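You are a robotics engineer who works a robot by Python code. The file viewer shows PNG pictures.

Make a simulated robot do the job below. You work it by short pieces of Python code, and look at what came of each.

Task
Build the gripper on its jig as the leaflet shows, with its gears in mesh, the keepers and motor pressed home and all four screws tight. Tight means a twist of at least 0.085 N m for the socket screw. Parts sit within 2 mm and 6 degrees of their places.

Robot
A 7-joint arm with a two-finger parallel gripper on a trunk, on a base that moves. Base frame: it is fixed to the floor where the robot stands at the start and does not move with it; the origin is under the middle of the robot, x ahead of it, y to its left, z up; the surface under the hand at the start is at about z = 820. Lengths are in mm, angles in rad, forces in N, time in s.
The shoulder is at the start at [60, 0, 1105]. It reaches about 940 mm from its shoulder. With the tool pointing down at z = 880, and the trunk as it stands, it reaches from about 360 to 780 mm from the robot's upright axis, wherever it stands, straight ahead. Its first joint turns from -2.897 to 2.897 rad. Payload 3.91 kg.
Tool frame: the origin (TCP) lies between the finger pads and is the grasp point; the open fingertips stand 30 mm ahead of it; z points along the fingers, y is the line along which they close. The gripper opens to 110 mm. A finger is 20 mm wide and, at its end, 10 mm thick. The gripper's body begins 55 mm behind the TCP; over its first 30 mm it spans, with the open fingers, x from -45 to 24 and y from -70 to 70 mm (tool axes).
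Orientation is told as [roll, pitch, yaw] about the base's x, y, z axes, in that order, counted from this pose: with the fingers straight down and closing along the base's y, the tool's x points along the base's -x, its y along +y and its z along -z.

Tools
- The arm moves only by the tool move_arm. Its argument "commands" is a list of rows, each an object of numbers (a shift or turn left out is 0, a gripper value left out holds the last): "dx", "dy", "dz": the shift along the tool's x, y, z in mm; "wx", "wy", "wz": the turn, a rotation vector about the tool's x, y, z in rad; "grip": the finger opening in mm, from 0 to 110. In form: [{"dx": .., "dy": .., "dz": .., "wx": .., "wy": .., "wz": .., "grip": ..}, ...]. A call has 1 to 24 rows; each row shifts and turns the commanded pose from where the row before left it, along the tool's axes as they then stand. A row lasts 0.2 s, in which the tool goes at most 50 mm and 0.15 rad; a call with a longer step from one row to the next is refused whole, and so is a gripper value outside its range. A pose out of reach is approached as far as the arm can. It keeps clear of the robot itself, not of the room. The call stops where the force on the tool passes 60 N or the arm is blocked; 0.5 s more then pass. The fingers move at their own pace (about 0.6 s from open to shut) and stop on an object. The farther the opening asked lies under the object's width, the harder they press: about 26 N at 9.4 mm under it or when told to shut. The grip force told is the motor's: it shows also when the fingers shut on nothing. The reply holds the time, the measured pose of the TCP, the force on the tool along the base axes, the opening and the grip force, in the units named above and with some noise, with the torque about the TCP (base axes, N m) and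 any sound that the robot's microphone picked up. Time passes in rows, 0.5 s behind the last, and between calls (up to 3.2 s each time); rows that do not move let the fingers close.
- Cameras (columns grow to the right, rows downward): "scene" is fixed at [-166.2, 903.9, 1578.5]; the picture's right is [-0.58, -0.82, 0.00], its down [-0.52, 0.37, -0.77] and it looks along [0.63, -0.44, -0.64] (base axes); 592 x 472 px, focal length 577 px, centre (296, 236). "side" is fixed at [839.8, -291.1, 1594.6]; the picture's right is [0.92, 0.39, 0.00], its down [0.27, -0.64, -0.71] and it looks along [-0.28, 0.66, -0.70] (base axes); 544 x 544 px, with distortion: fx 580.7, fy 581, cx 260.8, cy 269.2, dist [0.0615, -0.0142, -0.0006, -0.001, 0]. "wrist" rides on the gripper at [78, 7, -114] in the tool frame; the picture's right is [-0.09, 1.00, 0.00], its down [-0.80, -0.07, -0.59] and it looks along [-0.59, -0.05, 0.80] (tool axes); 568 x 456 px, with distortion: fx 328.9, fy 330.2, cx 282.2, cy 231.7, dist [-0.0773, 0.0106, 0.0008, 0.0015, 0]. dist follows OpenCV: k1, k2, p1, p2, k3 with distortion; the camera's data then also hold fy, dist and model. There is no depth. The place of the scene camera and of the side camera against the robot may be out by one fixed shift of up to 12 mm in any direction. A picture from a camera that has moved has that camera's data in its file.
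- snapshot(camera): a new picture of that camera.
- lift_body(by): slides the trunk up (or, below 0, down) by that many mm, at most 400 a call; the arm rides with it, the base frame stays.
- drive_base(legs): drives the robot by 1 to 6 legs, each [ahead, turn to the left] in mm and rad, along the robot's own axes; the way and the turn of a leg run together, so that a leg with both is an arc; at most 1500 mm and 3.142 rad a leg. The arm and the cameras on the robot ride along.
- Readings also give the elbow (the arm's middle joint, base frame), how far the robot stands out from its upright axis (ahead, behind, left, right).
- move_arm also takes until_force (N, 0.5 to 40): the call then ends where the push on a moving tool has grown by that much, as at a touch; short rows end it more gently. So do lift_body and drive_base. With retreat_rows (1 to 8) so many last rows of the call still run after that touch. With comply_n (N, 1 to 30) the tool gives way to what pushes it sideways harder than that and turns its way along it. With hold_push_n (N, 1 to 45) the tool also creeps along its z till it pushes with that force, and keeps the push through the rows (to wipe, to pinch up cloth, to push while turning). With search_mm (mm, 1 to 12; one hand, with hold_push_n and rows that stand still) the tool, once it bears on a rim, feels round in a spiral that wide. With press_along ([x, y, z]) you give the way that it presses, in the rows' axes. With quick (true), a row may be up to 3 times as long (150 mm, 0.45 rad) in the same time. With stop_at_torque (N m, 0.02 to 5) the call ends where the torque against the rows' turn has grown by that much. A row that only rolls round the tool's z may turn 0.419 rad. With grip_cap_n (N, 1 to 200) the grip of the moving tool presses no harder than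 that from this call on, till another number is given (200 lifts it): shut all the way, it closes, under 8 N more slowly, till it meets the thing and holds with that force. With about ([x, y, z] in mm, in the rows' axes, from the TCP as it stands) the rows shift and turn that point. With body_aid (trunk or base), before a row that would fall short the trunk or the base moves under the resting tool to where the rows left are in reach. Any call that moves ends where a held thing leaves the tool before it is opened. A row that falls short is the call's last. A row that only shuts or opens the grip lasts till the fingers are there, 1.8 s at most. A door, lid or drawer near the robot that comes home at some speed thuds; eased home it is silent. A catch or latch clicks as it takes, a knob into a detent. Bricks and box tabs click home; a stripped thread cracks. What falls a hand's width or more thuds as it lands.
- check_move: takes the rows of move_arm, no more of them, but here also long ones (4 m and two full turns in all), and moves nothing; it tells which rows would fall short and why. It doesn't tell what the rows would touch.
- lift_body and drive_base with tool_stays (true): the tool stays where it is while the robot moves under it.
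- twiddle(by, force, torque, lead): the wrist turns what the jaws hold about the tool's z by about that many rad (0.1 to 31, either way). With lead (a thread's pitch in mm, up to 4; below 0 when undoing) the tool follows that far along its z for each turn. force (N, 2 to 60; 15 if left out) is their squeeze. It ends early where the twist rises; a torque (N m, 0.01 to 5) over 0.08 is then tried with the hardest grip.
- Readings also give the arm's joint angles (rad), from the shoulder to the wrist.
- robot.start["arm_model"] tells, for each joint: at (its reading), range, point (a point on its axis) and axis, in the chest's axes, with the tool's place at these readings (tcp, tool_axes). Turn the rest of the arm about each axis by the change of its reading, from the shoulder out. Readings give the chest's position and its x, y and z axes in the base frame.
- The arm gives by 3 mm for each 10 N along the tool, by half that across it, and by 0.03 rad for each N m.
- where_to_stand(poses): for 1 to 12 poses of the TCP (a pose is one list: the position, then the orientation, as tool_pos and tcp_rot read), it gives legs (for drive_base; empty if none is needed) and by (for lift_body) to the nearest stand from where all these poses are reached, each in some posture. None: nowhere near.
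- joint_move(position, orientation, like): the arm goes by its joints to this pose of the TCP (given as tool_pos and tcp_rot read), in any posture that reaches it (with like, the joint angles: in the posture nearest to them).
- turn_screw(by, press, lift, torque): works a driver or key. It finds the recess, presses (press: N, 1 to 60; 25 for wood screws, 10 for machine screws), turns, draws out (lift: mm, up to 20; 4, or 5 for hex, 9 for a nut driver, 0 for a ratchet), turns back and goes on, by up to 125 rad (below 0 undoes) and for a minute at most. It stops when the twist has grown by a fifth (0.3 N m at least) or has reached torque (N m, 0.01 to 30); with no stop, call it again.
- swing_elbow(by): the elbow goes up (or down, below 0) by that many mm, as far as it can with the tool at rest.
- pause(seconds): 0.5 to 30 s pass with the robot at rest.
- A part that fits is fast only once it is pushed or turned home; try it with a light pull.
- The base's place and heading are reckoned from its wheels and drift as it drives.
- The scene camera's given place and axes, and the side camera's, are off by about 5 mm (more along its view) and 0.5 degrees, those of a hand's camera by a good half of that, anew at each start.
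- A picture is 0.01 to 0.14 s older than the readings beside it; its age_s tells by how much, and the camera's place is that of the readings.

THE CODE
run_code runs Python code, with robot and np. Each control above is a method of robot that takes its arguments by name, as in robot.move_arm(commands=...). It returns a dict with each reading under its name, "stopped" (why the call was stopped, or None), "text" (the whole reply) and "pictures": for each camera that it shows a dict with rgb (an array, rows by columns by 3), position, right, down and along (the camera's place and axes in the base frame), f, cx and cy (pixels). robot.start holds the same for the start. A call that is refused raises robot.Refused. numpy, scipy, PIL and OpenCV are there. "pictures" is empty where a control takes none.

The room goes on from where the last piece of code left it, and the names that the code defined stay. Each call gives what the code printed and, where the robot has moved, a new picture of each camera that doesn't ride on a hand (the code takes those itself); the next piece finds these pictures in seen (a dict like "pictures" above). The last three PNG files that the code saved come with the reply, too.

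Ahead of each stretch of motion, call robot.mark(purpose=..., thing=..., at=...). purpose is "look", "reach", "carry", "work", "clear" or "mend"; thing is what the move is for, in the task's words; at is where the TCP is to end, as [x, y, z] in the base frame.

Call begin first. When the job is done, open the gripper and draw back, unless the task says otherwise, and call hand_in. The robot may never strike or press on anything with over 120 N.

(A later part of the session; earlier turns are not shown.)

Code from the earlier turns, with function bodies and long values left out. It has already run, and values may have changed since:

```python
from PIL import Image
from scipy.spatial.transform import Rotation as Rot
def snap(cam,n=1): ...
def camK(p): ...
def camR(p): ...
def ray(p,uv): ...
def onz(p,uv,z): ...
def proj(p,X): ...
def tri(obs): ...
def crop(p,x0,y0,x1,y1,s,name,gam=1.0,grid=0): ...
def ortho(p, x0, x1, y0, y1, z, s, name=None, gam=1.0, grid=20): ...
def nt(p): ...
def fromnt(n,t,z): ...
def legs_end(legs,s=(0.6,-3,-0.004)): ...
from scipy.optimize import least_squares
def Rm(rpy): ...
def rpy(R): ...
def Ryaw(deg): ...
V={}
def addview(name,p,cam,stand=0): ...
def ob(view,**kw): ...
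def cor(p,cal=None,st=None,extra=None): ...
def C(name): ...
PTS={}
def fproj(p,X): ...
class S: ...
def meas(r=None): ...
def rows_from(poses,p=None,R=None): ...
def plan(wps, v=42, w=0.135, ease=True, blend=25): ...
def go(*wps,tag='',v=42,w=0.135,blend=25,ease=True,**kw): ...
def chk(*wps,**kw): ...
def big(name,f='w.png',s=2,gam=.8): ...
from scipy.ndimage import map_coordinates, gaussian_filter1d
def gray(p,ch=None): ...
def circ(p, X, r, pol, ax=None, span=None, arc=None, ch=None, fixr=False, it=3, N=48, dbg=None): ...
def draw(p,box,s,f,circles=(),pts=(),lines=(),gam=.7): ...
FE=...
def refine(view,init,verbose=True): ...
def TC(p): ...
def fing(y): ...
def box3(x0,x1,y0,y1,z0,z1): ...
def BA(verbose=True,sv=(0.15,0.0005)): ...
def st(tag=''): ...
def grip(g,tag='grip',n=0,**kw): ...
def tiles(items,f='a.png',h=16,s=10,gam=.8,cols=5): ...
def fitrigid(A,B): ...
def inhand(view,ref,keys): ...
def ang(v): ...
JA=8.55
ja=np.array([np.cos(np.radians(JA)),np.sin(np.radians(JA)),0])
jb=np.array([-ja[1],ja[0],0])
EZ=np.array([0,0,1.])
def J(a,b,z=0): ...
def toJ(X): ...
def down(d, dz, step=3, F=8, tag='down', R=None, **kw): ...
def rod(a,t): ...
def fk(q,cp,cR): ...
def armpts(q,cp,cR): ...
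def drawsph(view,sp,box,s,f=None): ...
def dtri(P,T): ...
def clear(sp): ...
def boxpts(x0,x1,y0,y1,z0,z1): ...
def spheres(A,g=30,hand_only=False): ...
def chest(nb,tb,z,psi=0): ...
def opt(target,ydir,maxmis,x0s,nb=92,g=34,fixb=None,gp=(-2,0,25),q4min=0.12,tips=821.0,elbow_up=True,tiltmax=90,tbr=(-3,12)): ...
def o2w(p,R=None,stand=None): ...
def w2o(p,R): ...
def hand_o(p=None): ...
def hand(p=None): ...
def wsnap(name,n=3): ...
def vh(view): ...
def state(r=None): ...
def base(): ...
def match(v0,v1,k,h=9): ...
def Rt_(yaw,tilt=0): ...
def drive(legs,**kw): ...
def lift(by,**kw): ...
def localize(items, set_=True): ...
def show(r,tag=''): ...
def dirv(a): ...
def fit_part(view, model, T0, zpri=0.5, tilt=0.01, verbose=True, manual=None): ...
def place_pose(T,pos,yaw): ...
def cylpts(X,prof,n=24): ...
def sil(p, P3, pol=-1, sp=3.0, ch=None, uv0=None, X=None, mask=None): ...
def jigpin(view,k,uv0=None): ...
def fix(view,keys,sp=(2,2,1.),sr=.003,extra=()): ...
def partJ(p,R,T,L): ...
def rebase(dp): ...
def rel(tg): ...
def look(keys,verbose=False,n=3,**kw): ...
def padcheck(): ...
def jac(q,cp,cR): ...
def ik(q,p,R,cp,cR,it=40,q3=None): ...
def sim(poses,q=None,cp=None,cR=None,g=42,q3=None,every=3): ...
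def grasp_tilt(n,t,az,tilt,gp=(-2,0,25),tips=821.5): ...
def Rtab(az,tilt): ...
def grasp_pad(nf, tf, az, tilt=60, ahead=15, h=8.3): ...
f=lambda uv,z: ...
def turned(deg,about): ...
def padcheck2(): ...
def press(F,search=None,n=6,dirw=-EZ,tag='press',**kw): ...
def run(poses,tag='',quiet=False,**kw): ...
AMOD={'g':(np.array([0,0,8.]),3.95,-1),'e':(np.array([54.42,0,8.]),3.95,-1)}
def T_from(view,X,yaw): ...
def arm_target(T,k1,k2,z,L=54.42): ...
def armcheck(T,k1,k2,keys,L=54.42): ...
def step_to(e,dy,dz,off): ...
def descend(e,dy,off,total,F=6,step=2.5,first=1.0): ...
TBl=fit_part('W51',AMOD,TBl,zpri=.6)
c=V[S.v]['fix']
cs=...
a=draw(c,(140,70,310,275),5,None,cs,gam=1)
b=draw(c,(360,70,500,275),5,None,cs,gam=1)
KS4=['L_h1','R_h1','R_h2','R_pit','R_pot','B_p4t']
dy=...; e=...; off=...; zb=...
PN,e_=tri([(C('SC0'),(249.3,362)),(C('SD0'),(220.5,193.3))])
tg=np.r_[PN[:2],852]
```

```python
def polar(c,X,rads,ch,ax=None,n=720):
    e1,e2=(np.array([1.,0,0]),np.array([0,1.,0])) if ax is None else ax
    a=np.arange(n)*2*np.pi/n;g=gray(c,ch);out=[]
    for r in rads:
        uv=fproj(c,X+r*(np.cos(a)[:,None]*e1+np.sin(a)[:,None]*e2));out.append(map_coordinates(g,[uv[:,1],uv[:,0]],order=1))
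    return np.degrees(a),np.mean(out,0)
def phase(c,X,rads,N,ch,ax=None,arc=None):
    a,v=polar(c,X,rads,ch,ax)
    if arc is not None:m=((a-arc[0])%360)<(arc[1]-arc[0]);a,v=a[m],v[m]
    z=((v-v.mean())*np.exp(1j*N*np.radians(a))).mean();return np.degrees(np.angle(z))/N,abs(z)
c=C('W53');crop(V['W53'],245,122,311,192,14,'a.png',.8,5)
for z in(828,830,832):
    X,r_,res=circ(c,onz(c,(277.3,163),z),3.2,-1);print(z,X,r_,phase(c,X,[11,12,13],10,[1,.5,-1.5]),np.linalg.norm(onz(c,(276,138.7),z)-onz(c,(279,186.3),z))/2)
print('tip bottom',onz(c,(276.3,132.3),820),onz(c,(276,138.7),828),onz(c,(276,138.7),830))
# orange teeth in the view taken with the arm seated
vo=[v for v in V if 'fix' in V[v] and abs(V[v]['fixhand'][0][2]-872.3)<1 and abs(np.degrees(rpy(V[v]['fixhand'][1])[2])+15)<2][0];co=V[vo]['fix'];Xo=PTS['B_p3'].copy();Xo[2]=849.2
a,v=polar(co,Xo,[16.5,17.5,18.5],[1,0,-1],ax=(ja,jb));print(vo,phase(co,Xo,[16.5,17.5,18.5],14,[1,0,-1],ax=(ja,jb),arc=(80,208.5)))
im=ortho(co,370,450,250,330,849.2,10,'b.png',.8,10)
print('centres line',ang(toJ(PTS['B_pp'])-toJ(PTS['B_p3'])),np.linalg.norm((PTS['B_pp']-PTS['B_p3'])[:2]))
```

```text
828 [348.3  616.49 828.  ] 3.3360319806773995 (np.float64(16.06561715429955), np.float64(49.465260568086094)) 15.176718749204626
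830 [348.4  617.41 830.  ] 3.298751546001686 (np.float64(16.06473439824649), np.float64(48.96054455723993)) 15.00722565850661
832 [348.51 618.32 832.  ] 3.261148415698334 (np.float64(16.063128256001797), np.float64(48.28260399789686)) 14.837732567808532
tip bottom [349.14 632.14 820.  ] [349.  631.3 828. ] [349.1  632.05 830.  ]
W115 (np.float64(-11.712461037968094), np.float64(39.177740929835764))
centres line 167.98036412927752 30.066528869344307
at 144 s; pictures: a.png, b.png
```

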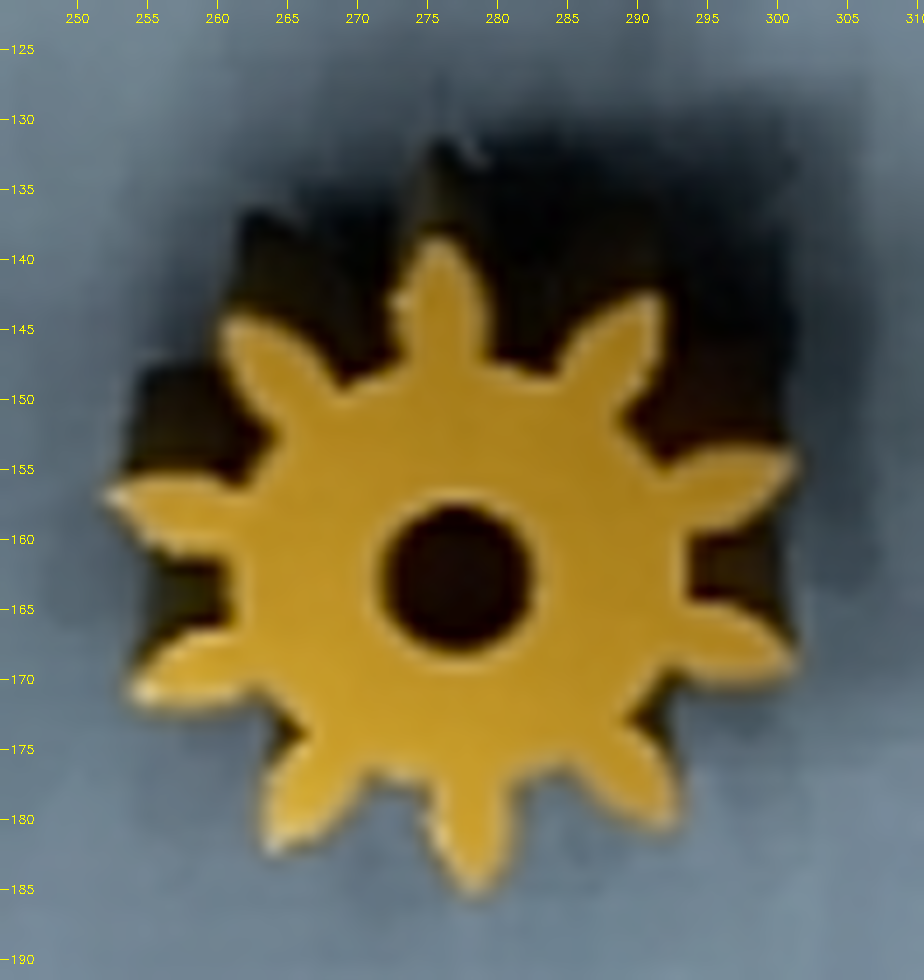

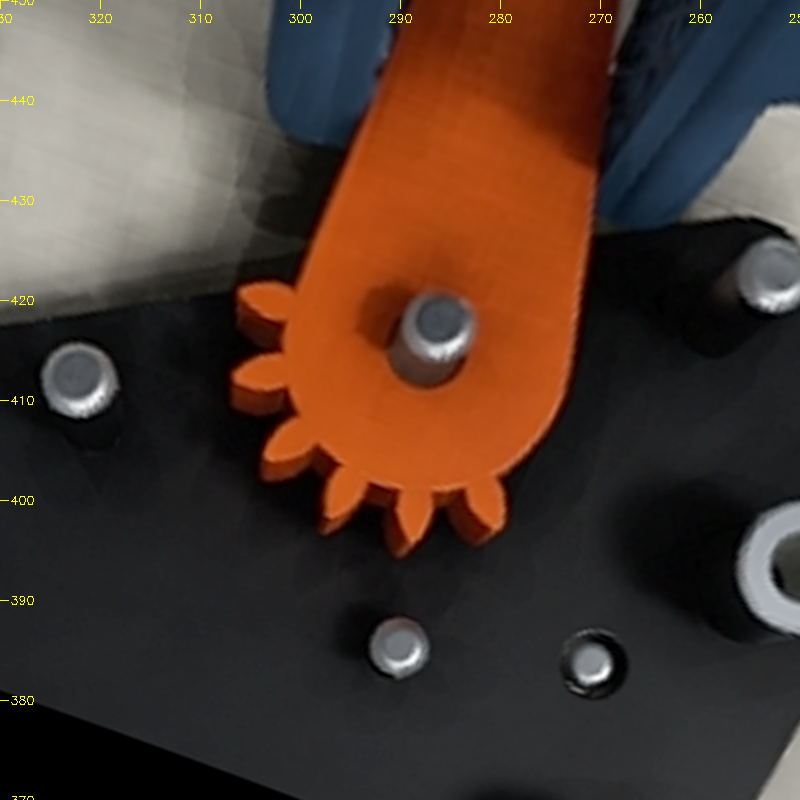

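```python
PN=circ(c,onz(c,(277.3,163),830),3.3,-1)[0];yaw=-91.94;R=Ryaw(yaw)
tg=PN+1.5*R[:,0];tg[2]=852.6
r=go((rel(tg),R,40),v=18)
wsnap('W54');c=C('W54');X,r_,res=circ(c,PN,3.3,-1,span=3);X,r_,res=circ(c,X,3.3,-1);p,R=hand();Xt=(X-p)@R;print(Xt,r_,phase(c,X,[11,12,13],10,[1,.5,-1.5]))
d=R@[Xt[0]+1.5,Xt[1],Xt[2]-22.5]
r=run([(S.p+d,S.R,None),(S.p+d,S.R,0)],'close')
wsnap('W55');crop(V['W55'],215,150,335,250,10,'a.png',.8,10)
```

```text
t 145.3 pos [347.46 620.32 852.6 ] rot [ -0.26   0.17 -91.58] err [0.39 3.38 1.47] F [-0.5, -0.4, -0.4] T [-0.01, 0.02, 0.0] open 40.4 0.0 
[-0.86  0.09 22.6 ] 3.2783055513378883 (np.float64(16.027082737784664), np.float64(56.860797141830105))
close t 146.0 pos [345.59 618.59 852.85] rot [ -0.22   0.05 -92.19] err [-1.59  1.01  1.82] F [-0.7, -1.3, -0.2] T [0.0, -0.01, 0.03] open 27.1 25.9
at 146 s; pictures: scene, side, a.png
```

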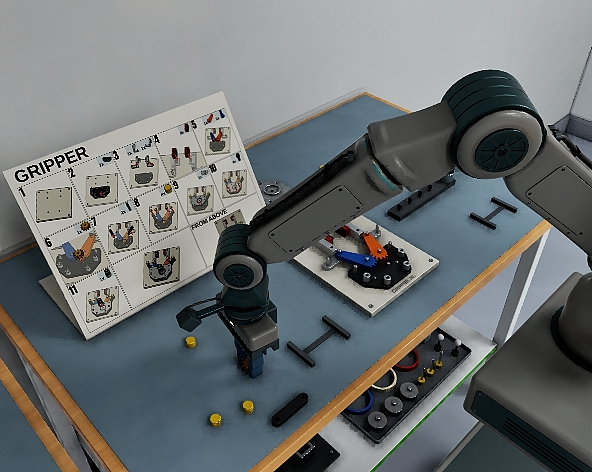

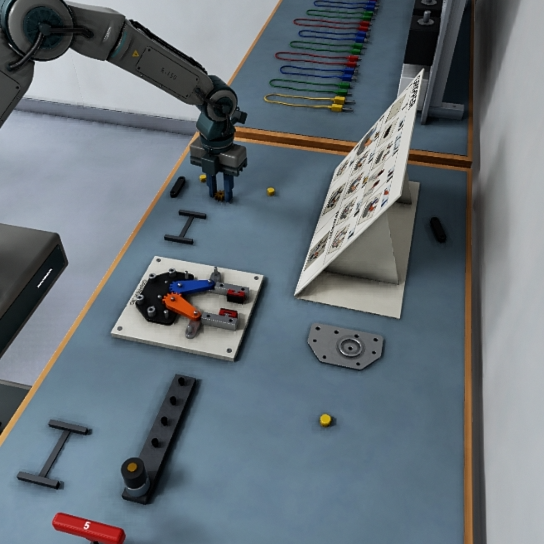

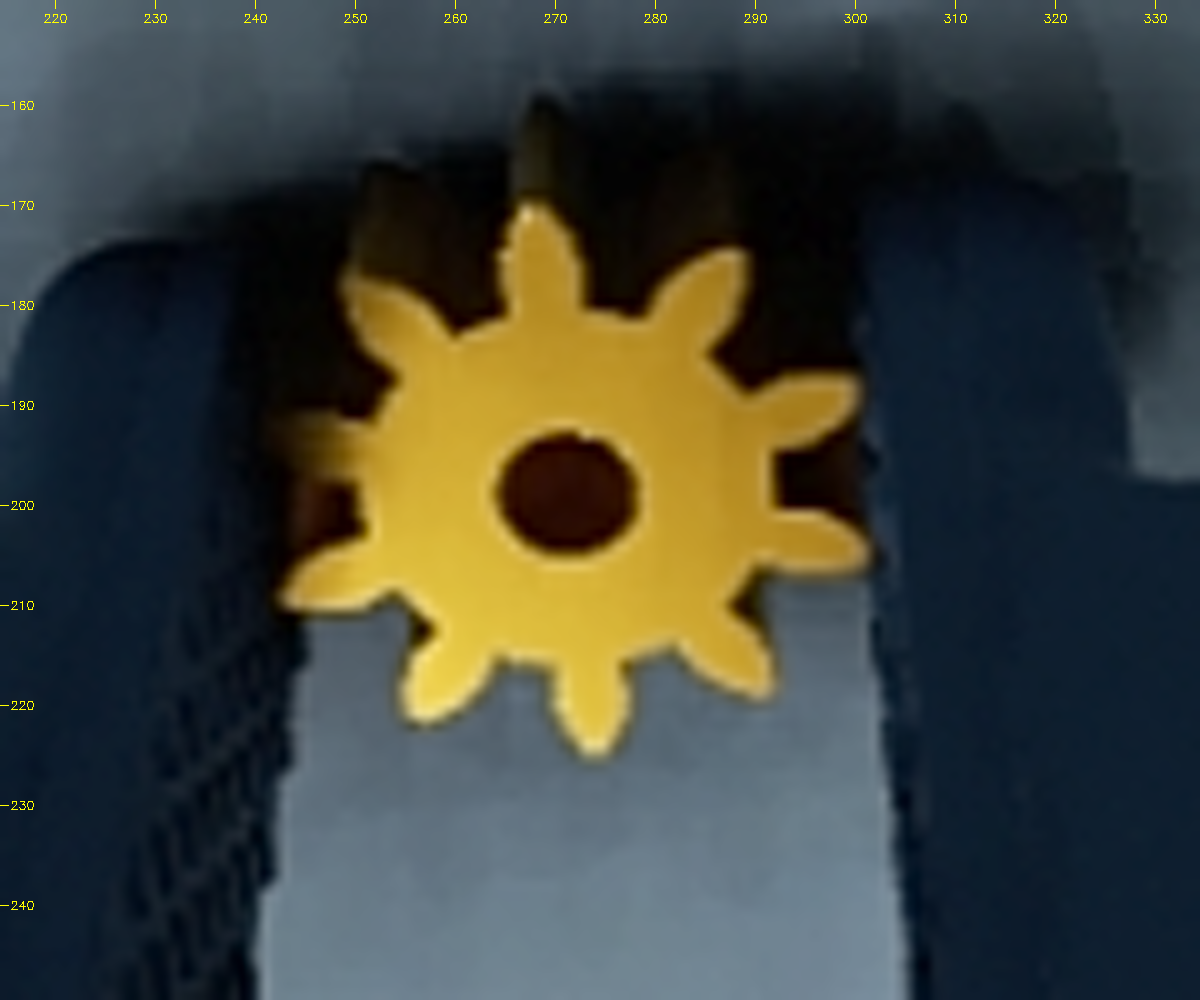

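```python
def pinion_T(view,T):
    tc=TC(V[view]);R_,t_=T;X=t_+R_@[0,0,10];ax=(R_[:,0],R_[:,1])
    X,r_,res=circ(tc,X,3.3,-1,ax=ax,span=2.5);X,r_,res=circ(tc,X,3.3,-1,ax=ax);ph=phase(tc,X,[11,12,13],10,[1,.5,-1.5],ax=ax)[0]
    print('pinion in tool',X,r_,res,'phase',ph);R2=R_@rod(EZ,np.radians(ph));return R2,X-R2@[0,0,10]
TN=pinion_T('W55',T_from('W55',np.r_[X[:2],820],-91.94))
pt,Rt=place_pose(TN,np.r_[PTS['B_pp'][:2],840],JA+5.7);print(toJ(pt),np.degrees(rpy(Rt)))
robot.mark(purpose='carry',thing='pinion',at=list(pt))
eb=np.array([-.5,3,1.5])
r=go((S.p+[0,0,60],),(pt+[0,0,52]-eb,Rt),(pt+[0,0,17]-eb,),v=38)
wsnap('W56');big('W56','a.png');TN=pinion_T('W56',TN)
```

```text
pinion in tool [-1.31 -0.17 22.85] 3.329997180718317 0.04169562912111918 phase -0.2918118448367148
[  3.16 -10.79 872.85] [-0.22  0.05 14.29]
 t 150.1 pos [382.94 289.61 888.11] rot [-0.16  0.08 14.23] err [-2.04  3.57 -0.25] F [0.4, -0.2, -0.7] T [-0.01, 0.01, -0.01] open 27.1 25.9 
pinion in tool [-1.33 -0.14 22.85] 3.3223058130394705 0.029943895942994285 phase 0.2476355136754243
at 150 s; pictures: scene, side, a.png
```

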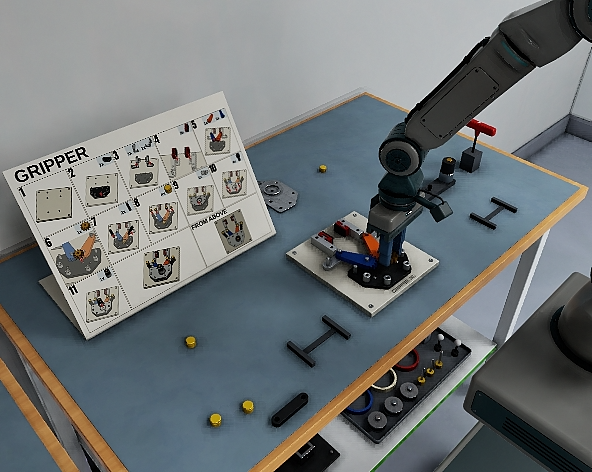

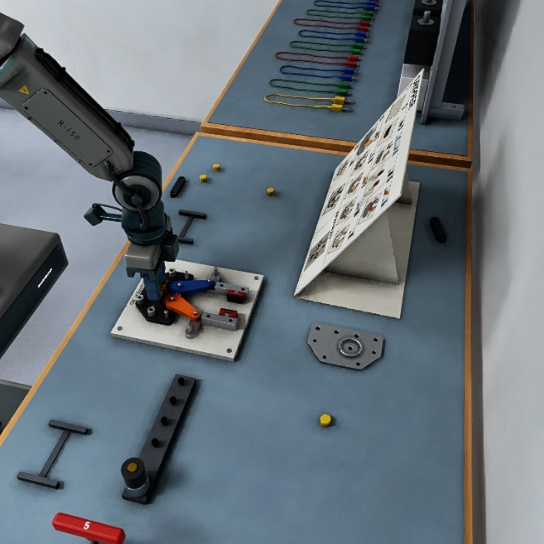

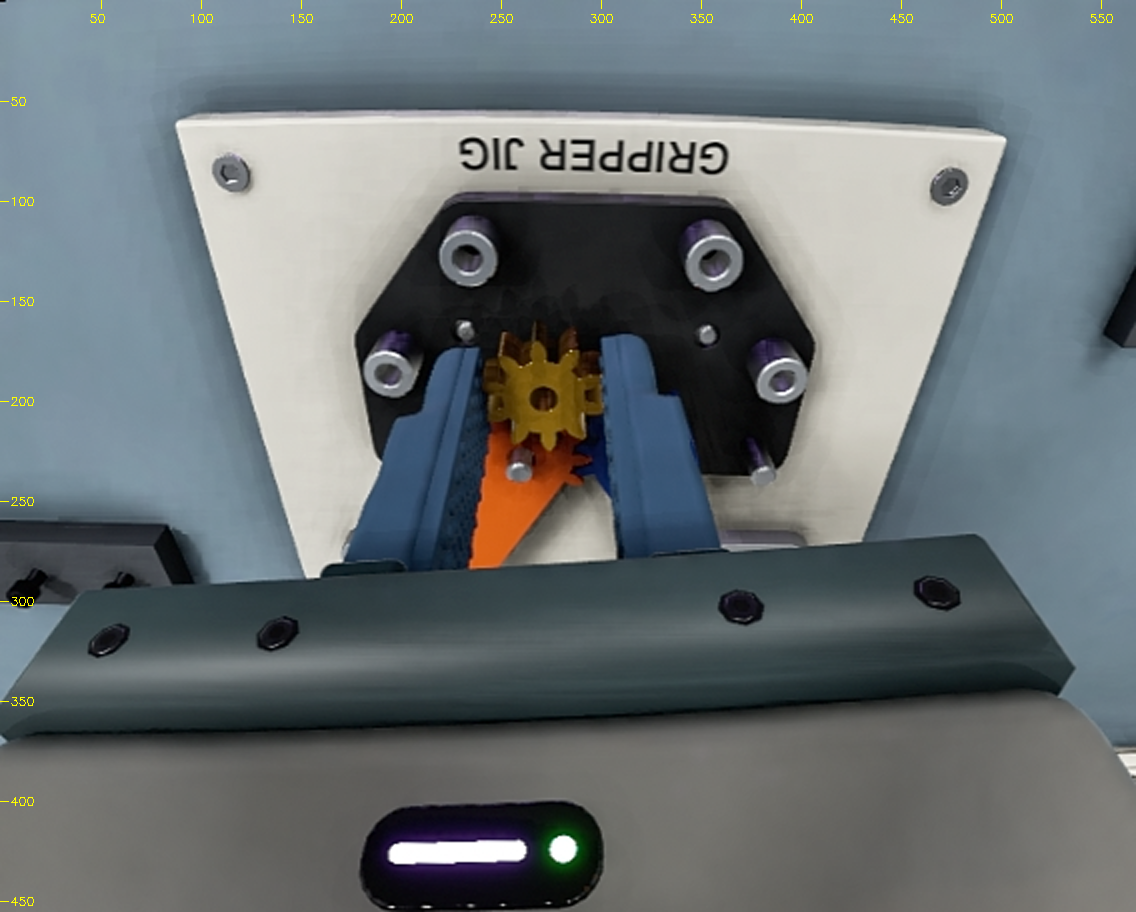

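```python
FE['screwNR']=FE['screwNL']=FE['screwFR']=FE['screwFL']=(4.6,-1)
KS5=['B_s1','B_s2','B_s3','B_s4','screwNR','screwNL']
S.fo=np.array([1,0,.5])
def ptcheck(T,key,keys,yaw=None,**kw):
    p,R=look(keys,sp=(2,2,1),sr=.003,**kw);P=partJ(p,R,T,[[0,0,0],[10,0,0]]);G=toJ(PTS[key]);e=(G-P[0])[:2]
    dy=0 if yaw is None else yaw-ang(P[1]-P[0]);print('part',P[0],'e',e,'dyaw %.2f'%dy);return e,dy,P[0,2],R@T[1]
e,dy,zb,off=ptcheck(TN,'B_pp',KS5,5.7,verbose=True)
r=go(step_to(e,dy,zb-850.5,off),v=8)
e,dy,zb,off=ptcheck(TN,'B_pp',KS5,5.7)
crop(V[S.v],215,150,335,260,9,'a.png',.7,10)
```

```text
B_s1 [0.48 0.39 0.  ] r 6.48 res 0.08 
   B_s2 [0.39 0.73 0.  ] r 6.50 res 0.04 
   B_s3 [-0.16  0.58  0.  ] r 6.49 res 0.03 
   B_s4 [-0.26  0.24  0.  ] r 6.50 res 0.06 
   screwNR [0.16 0.94 0.  ] r 4.67 res 0.08 
   screwNL [0.92 0.33 0.  ] r 4.71 res 0.10 
fix [ 0.73 -0.44  0.96] [-0.05  0.19  0.27] res [-0.2 -0.1 -0.6 -0.1  0.1  0.5  0.6  0.4 -0.1 -0.6  0.2 -0.2]
part [  3.57 -10.61 856.21] e [ 0.9 -0.3] dyaw -0.45
 t 150.7 pos [382.2  287.4  881.15] rot [-0.25  0.14 14.14] err [-3.71  1.52 -1.49] F [0.0, -0.6, -0.7] T [0.02, -0.02, 0.0] open 27.1 25.8 
fix [1.66 0.64 2.56] [-0.03  0.21  0.22] res [-0.1 -0.1 -0.7 -0.1  0.1  0.6  0.5  0.4 -0.1 -0.7  0.2 -0.1]
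part [  3.55 -11.8  850.85] e [0.92 0.88] dyaw -0.32
at 151 s; pictures: scene, side, a.png
```

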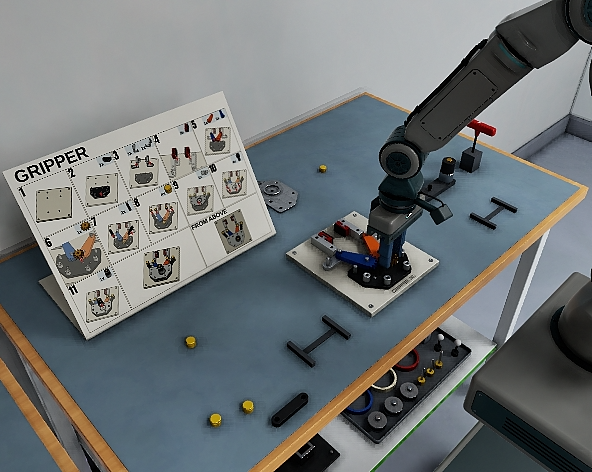

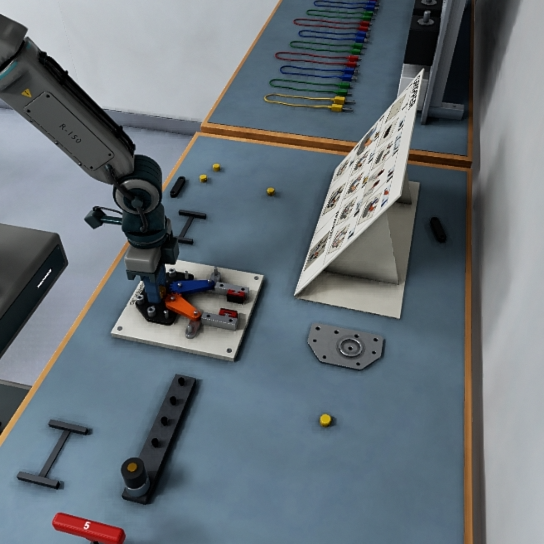

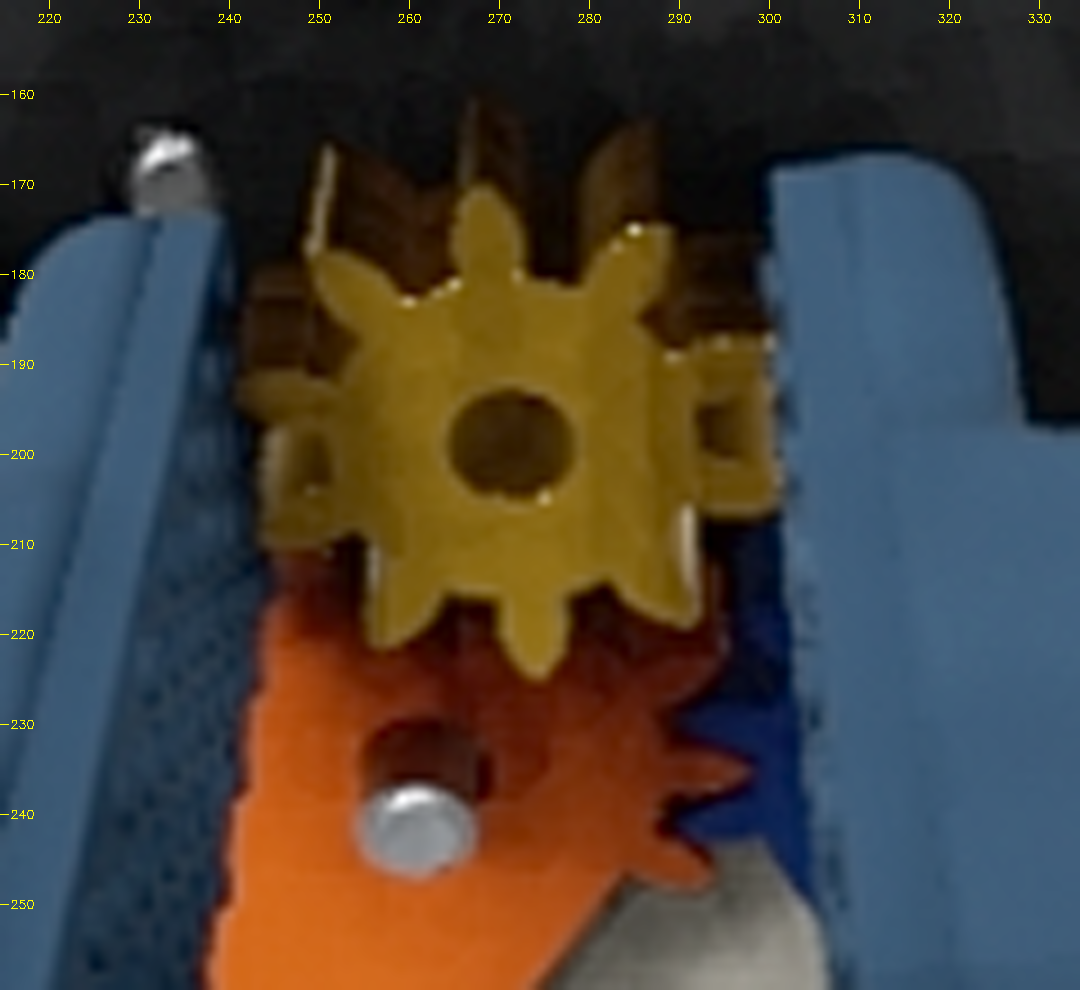

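```python
r=descend(e*.75,dy,off,zb-840+2.5,F=5,step=2)
e,dy,zb,off=ptcheck(TN,'B_pp',KS5,5.7)
crop(V[S.v],215,150,335,260,9,'a.png',.7,10)
```

```text
down t 153.0 pos [383.92 288.73 871.87] rot [-0.11  0.03 13.7 ] err [-2.57  2.08 -1.49] F [0.6, 0.3, 0.3] T [0.04, 0.01, 0.0] open 27.1 25.6 STOP: stopped in row 8: the force on the tool changed by as much as was asked; the commanded pose now lies on the row's line, as far along as the tool got
fix [0.96 0.3  1.07] [0.04 0.22 0.19] res [-0.2 -0.  -0.6 -0.2  0.1  0.7  0.4  0.4 -0.  -0.7  0.3 -0.1]
part [  4.76 -10.86 840.08] e [-0.29 -0.06] dyaw 0.15
at 153 s; pictures: scene, side, a.png
```

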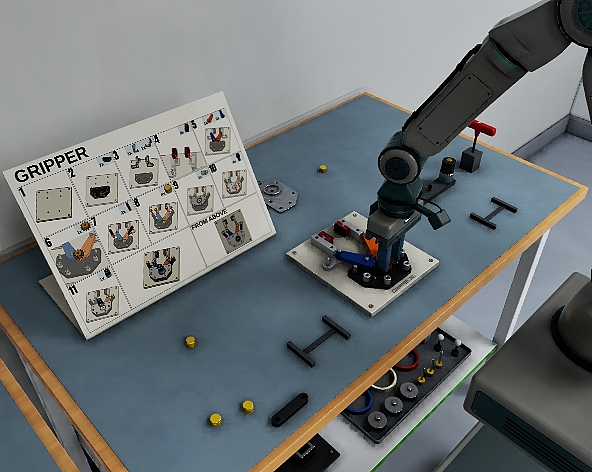

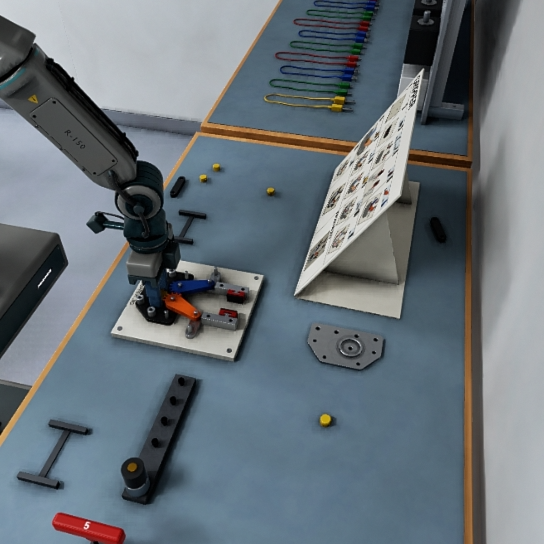

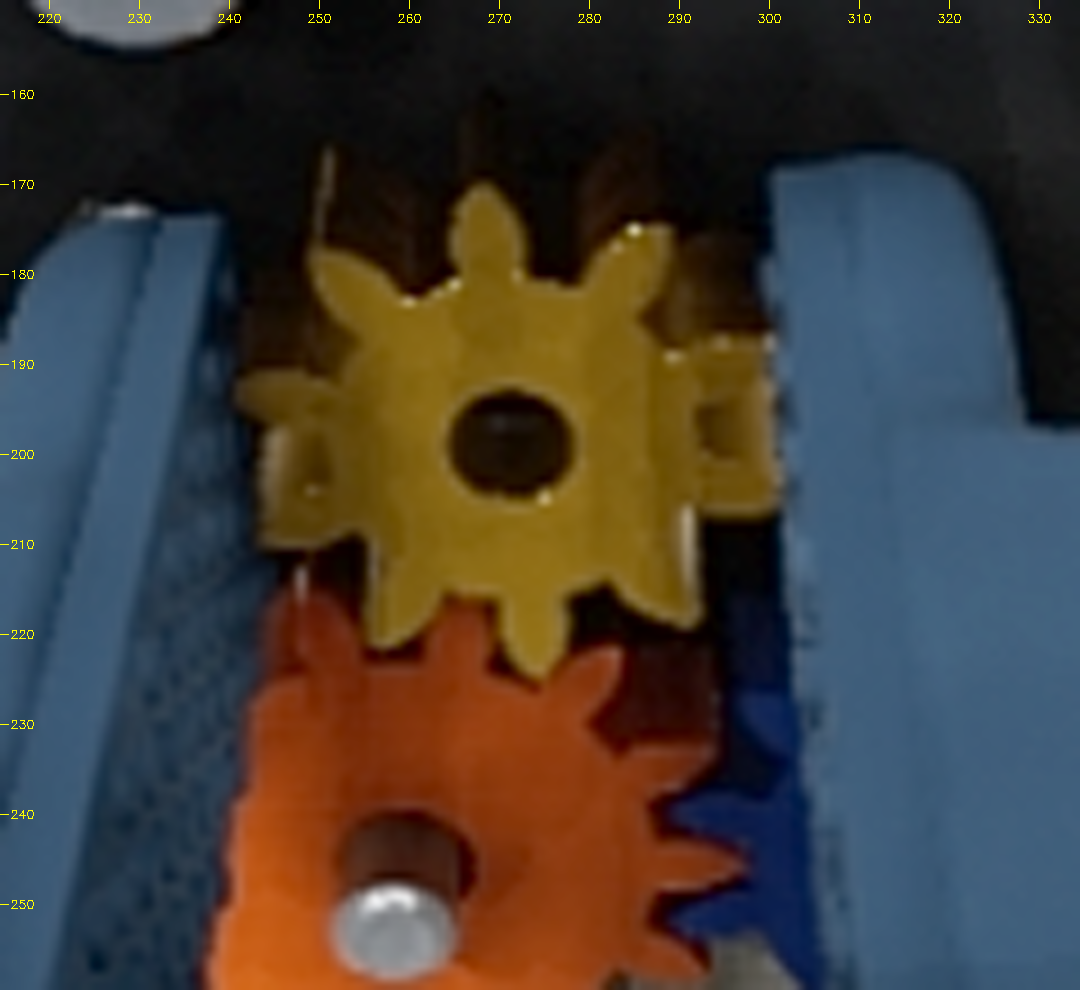

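```python
c=C('W53');K1=circ(c,onz(c,(88.5,145.7),828),3.95,-1)[0];K2=circ(c,onz(c,(134,220),828),3.95,-1)[0];aK=ang(K2-K1);print(K1,K2,np.linalg.norm(K2-K1),aK)
KP=[circ(c,onz(c,uv,832),8,1,ch=[1,1,-2])[:2] for uv in((147,96.5),(461,43.5))];print(KP)
tg=K1+41*dirv(aK);tg[2]=851.8
robot.mark(purpose='clear',thing='pinion',at=list(S.p+[0,0,50]))
r=run([(S.p,S.R,33)],'open')
r=go((S.p+[0,0,50],))
wsnap('W57')
robot.mark(purpose='reach',thing='link',at=list(tg))
r=go((tg+[10,-40,65],Ryaw(aK+8),32),(tg+[0,0,45],Ryaw(aK)))
wsnap('W58');big('W57','a.png');big('W58','b.png')
c=C('W58');H=[circ(c,X,3.95,-1,span=4) for X in(K1,K2)];print(H,np.linalg.norm(H[1][0]-H[0][0]),ang(H[1][0]-H[0][0]))
```

```text
[239.39 637.95 828.  ] [248.23 583.96 828.  ] 54.70579273581187 -80.71015221877337
[(array([284.39, 661.4 , 832.  ]), np.float64(7.8383997729002015)), (array([442.73, 674.04, 832.  ]), np.float64(7.8205074194904665))]
open t 153.6 pos [383.82 288.71 871.66] rot [-0.12  0.04 13.7 ] err [-2.67  2.06 -1.7 ] F [-0.4, 0.2, 0.0] T [-0.01, 0.01, 0.02] open 32.6 0.2 
   > mean force: [-0.02, -0.04, 0.47]
 t 154.6 pos [383.23 288.21 922.51] rot [-0.2   0.01 13.65] err [-3.26  1.56 -0.85] F [0.6, 0.5, 0.5] T [0.01, 0.0, -0.02] open 32.6 0.0 
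 t 157.9 pos [244.86 598.67 894.1 ] rot [ -0.18   0.02 -80.69] err [-1.16  1.19 -2.7 ] F [0.1, -0.1, 0.5] T [-0.06, 0.01, 0.04] open 31.6 0.1 
[(array([237.71, 640.  , 828.  ]), np.float64(4.048959622966941), np.float64(0.05497663981197093)), (array([247.84, 584.85, 828.  ]), np.float64(5.888801584988146), np.float64(0.2929058290878871))] 56.078807738535176 -79.5997604723025
at 158 s; pictures: scene, side, a.png, b.png
```

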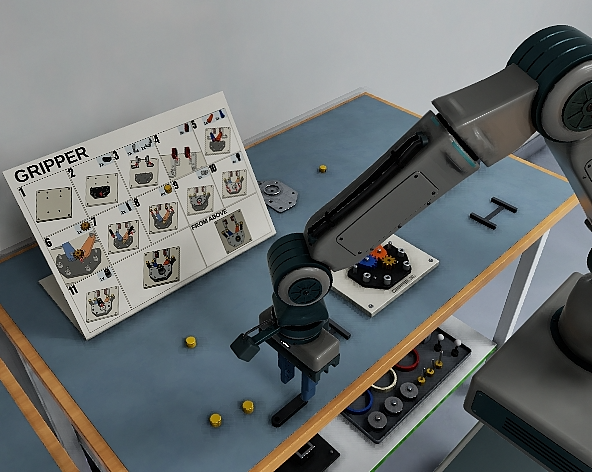

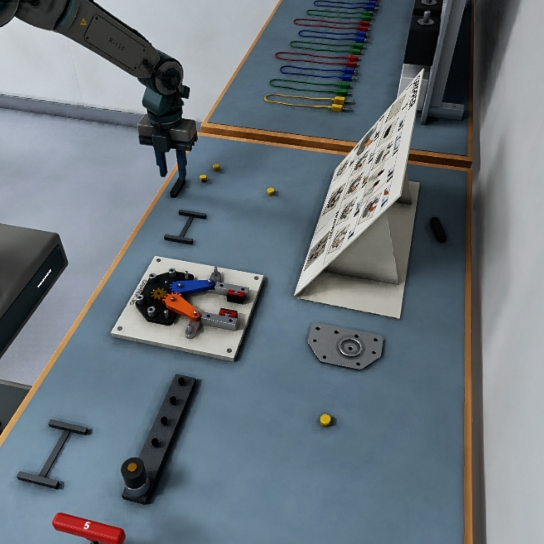

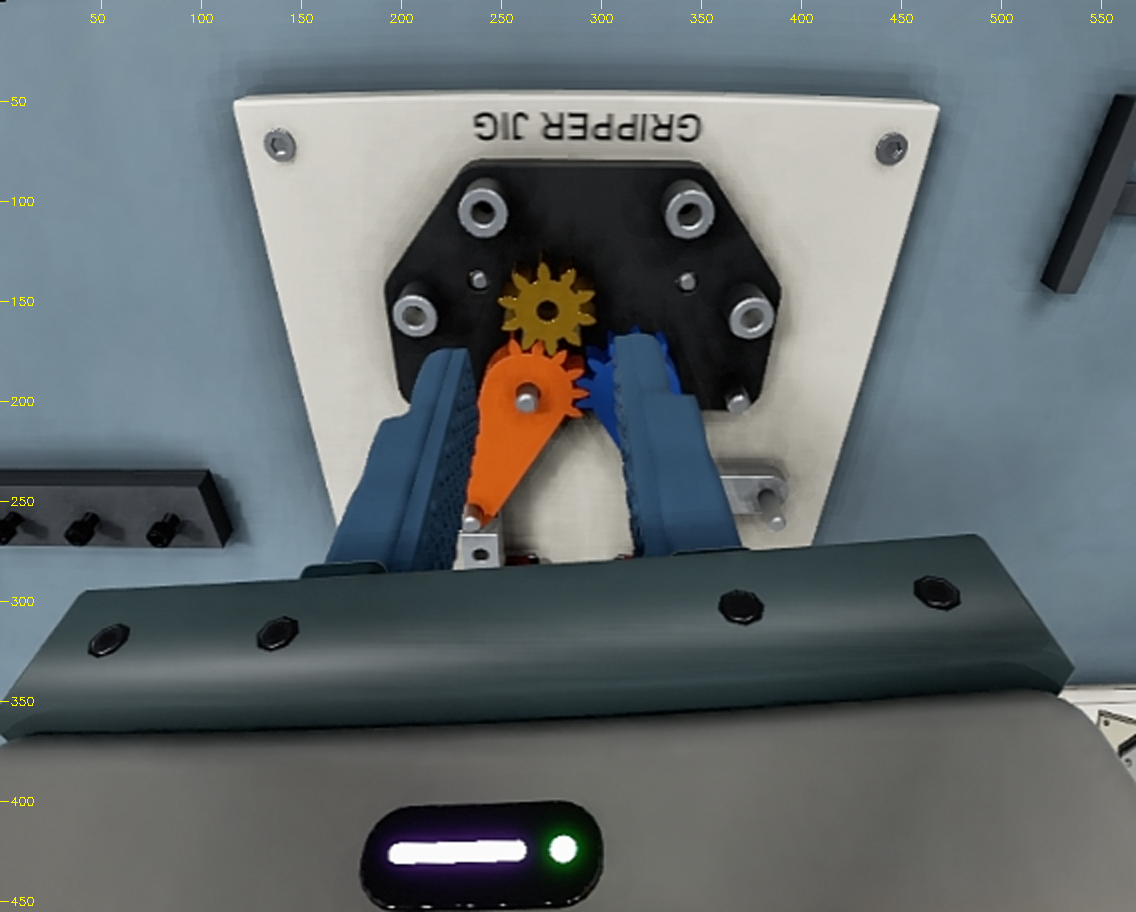

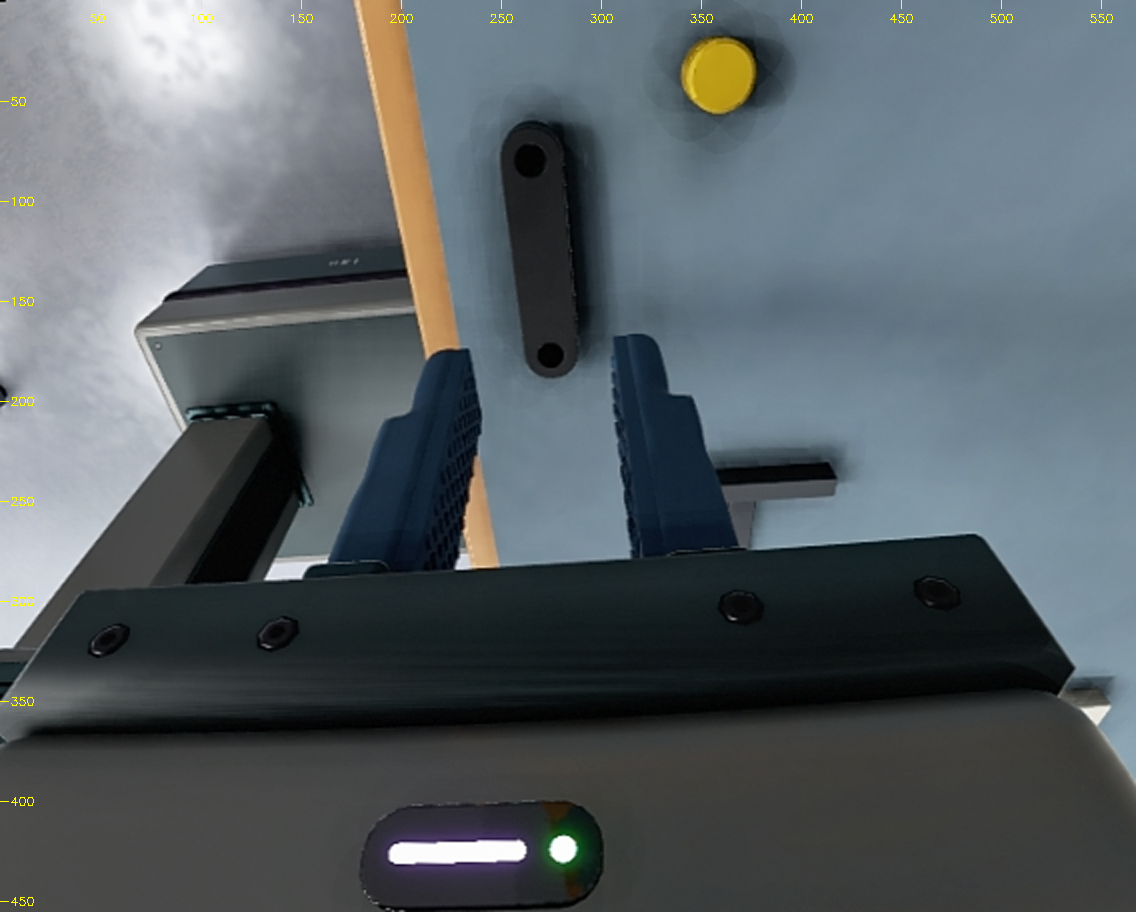

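```python
def holes(view,uvs,z,r=3.95):
    c=C(view);out=[]
    for uv in uvs:
        X=onz(c,uv,z);X,r_,res=circ(c,X,r,-1,span=1.6);out.append(X);print('  ',X,'r %.2f res %.2f'%(r_,res))
    print('spacing',np.linalg.norm(out[1]-out[0]),'angle',ang(out[1]-out[0]));return out
K1,K2=holes('W58',[(265,80),(275.3,177.3)],828)
aK=ang(K2-K1);tg=K1+41.5*dirv(aK);tg[2]=852.0
r=go((S.p+(tg-hand()[0])+[0,0,-.8],Ryaw(aK)),v=18)
wsnap('W59');c=C('W59');K=holes('W59',fproj(c,np.array([K1,K2])),828);p,R=hand();Ht=(np.array(K)-p)@R;print(Ht)
```

```text
[237.71 640.01 828.  ] r 4.05 res 0.03
   [246.46 586.36 828.  ] r 4.01 res 0.12
spacing 54.356659872045654 angle -80.74496980215329
 t 159.1 pos [245.38 600.23 852.82] rot [  0.13   0.05 -80.68] err [-0.16  2.37 -1.08] F [0.2, 0.1, 0.1] T [-0.01, -0.01, 0.01] open 31.6 0.0 
   [238.43 641.68 828.  ] r 4.05 res 0.03
   [247.04 588.31 828.  ] r 4.07 res 0.06
spacing 54.058303234966836 angle -80.83694769163246
[[ 42.01  -0.2   24.86]
 [-12.05  -0.35  24.81]]
at 159 s; pictures: scene, side
```

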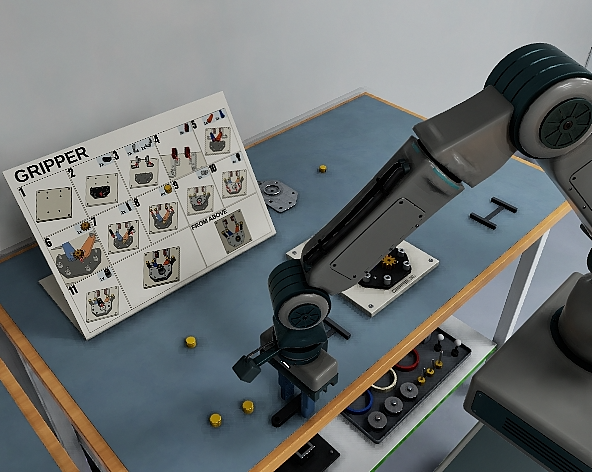

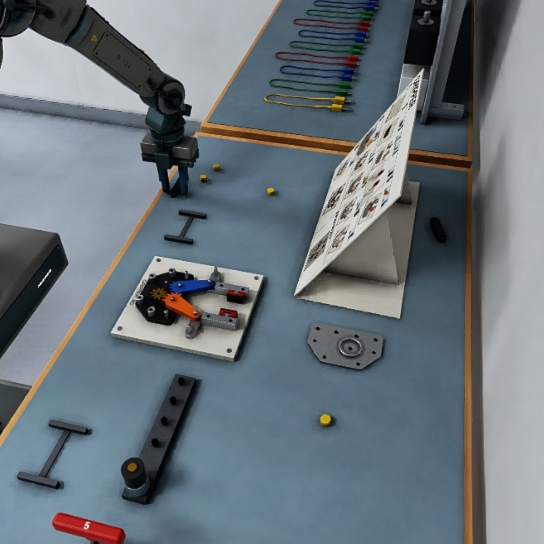

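```python
d=S.R@[0,-.25,1.9]
r=run([(S.p+d,S.R,None),(S.p+d,S.R,0)],'close')
wsnap('W60')
def fit_part(view,model,T0,zpri=.5,tilt=.01,verbose=True,manual=None,span=1.8):
    tc=TC(V[view]);R_,t_=T0;uv=[];L=[]
    for k,(X,r,pol) in model.items():
        Xn,rr,res=circ(tc,R_@X+t_,r,pol,ax=(R_[:,0],R_[:,1]),span=span);Xn,rr,res=circ(tc,Xn,r,pol,ax=(R_[:,0],R_[:,1]),span=1.2)
        if verbose:print('  ',k,Xn,'r %.2f res %.2f'%(rr,res))
        uv.append(fproj(tc,Xn[None])[0]);L.append(X)
    for X,u in(manual or []):L.append(X);uv.append(u)
    uv=np.array(uv,float);L=np.array(L,float)
    T=lambda x:(R_@Rot.from_rotvec(x[3:]).as_matrix(),t_+R_@x[:3])
    def f(x):
        R2,t2=T(x);return np.r_[((fproj(tc,L@R2.T+t2)-uv)/.2).ravel(),x[2]/zpri,x[3:5]/tilt]
    s=least_squares(f,np.zeros(6),loss='soft_l1',f_scale=2)
    print('in hand shift',s.x[:3],np.degrees(s.x[3:]),'res',(s.fun[:-3]*.2).round(1));return T(s.x)
T0=T_from('W59',np.r_[K[0][:2],820],ang(K[1]-K[0]));T0=(T0[0],T0[1]+[0,.25,-1.5])
TK=fit_part('W60',AMOD,T0,zpri=.8,tilt=.002);print(TK[1])
pt,Rt=arm_target(TK,'B_p4','R_po',840);print(toJ(pt),np.degrees(rpy(Rt)))
robot.mark(purpose='carry',thing='link',at=list(pt))
eb=np.array([-1.3,2,0])
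r=go((S.p+[0,0,62],),(pt+[0,0,55]-eb,Rt),(pt+[0,0,24]-eb,),v=40)
wsnap('W61');big('W61','a.png')
TK=fit_part('W61',AMOD,TK,zpri=.5,tilt=.003)
```

```text
close t 159.7 pos [245.16 598.78 851.61] rot [ -0.04  -0.   -80.68] err [-0.13  0.96 -0.39] F [0.1, -0.8, 0.4] T [0.01, -0.01, 0.05] open 15.7 26.7 
   g [41.74 -0.22 23.35] r 4.07 res 0.03
   e [-12.61  -0.26  23.31] r 4.07 res 0.06
in hand shift [ 0.31 -0.28 -0.15] [-0.    0.    0.11] res [-0. -0.  0.  0.]
[41.69 -0.26 31.5 ]
[ 71.97 -66.15 871.47] [  0.13   0.04 -14.73]
 t 163.0 pos [460.88 242.15 892.73] rot [  0.43   0.1  -14.66] err [-1.18 -0.37 -2.75] F [0.1, 0.7, -0.5] T [0.0, 0.03, -0.02] open 15.7 26.0 
   g [41.9  -0.26 23.5 ] r 4.06 res 0.05
   e [-13.09  -0.08  23.46] r 3.29 res 0.15
in hand shift [-0.38  0.04  0.86] [ 0.   -0.13  0.25] res [ 0.   0.1 -0.  -0.2]
at 163 s; pictures: scene, side, a.png
```

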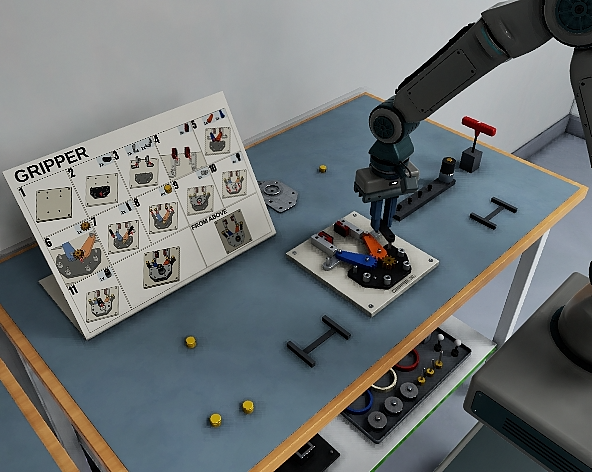

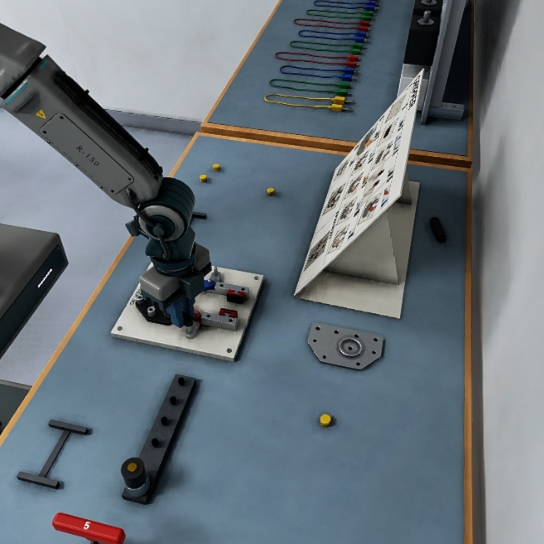

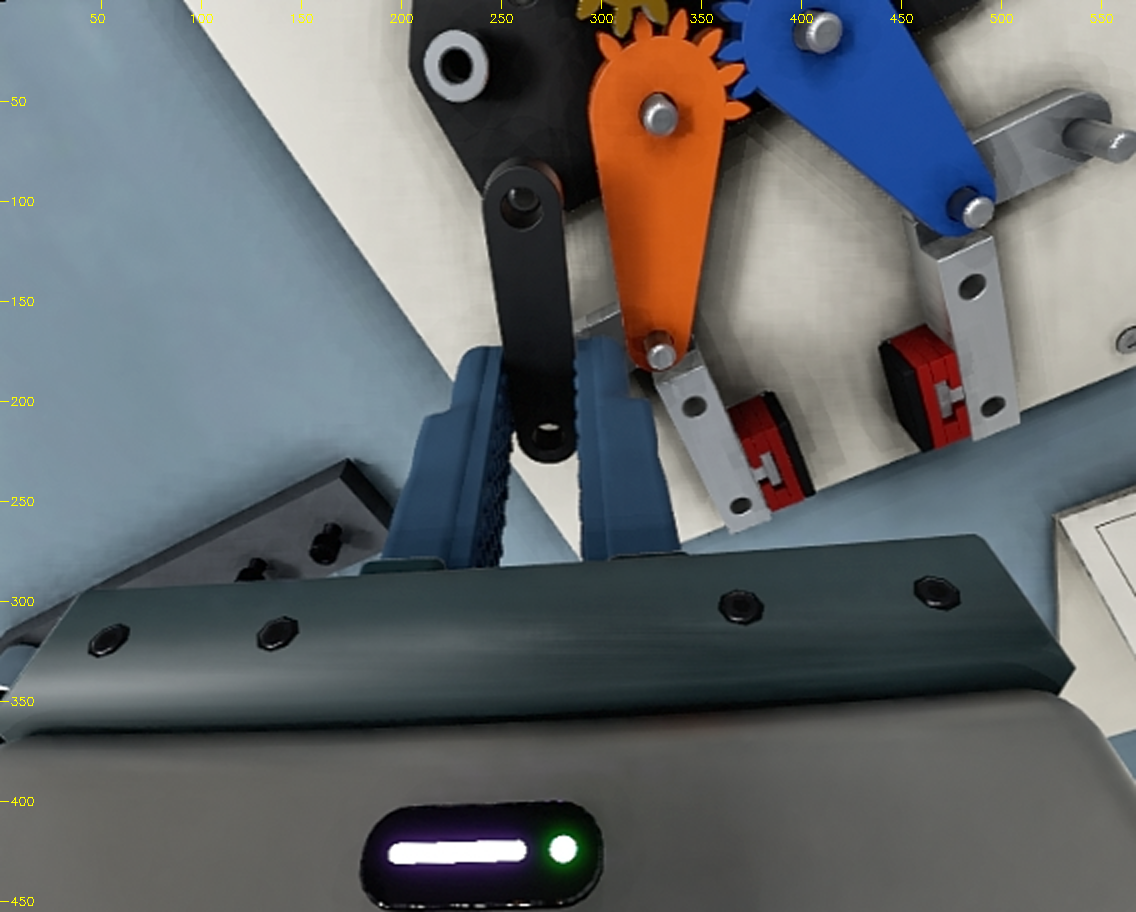

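```python
TK=fit_part('W60',AMOD,T0,zpri=.8,tilt=.002,verbose=False);TK=(TK[0],TK[1]+[.1,0,0])
S.fo=np.array([1,1,1.5])
KS6=['B_s4','R_h1','R_h2','L_h1','L_h2','B_p2','B_p3']
e,dy,zb,off=armcheck(TK,'B_p4','R_po',KS6)
r=go(step_to(e,dy,zb-859,off),v=8)
e,dy,zb,off=armcheck(TK,'B_p4','R_po',KS6)
if np.abs(e).max()<1.3:
    r=descend(e*.8,dy*.7,off,zb-840+2.5,F=5)
    e,dy,zb,off=armcheck(TK,'B_p4','R_po',KS6);big(S.v,'a.png')
```

```text
in hand shift [ 0.31 -0.28 -0.15] [-0.    0.    0.11] res [-0. -0.  0.  0.]
fix [-0.85  3.08  1.1 ] [-0.25  0.15  0.14] res [-0.1  0.2  0.   0.3  0.5 -0.  -0.3 -0.  -0.4  0.   0.6 -0.4 -0.1 -0. ]
holes [[ 32.74 -49.09 862.45]
 [ 82.8  -70.45 862.32]] e [ 0.79 -0.84] dyaw -0.21
 t 163.5 pos [460.5  242.05 892.1 ] rot [  0.51   0.25 -14.68] err [-2.45  0.29  0.02] F [-0.4, 0.1, 1.0] T [0.03, 0.0, -0.01] open 15.7 26.7 
fix [-0.3   1.51  0.3 ] [-0.32  0.1   0.11] res [-0.   0.2  0.   0.2  0.5  0.  -0.4  0.  -0.4 -0.   0.5 -0.4 -0.1 -0. ]
holes [[ 32.64 -50.7  861.1 ]
 [ 82.68 -72.11 860.88]] e [0.9 0.8] dyaw -0.15
down t 166.1 pos [460.54 243.16 871.66] rot [  0.38   0.15 -14.67] err [-3.02  0.69  0.02] F [0.0, -0.1, 0.1] T [-0.03, 0.0, 0.0] open 15.7 26.2 STOP: stopped in row 10: the force on the tool changed by as much as was asked; the commanded pose now lies on the row's line, as far along as the tool got
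fix [0.9  1.29 0.6 ] [ 0.05  0.26 -0.03] res [-0.1 -0.1 -0.1 -0.2  0.3 -0.  -0.1 -0.   0.  -0.1  0.6  0.1 -0.4  0.2]
holes [[ 34.01 -49.79 841.05]
 [ 84.   -71.31 840.7 ]] e [-0.44 -0.06] dyaw -0.03
at 166 s; pictures: scene, side, a.png
```

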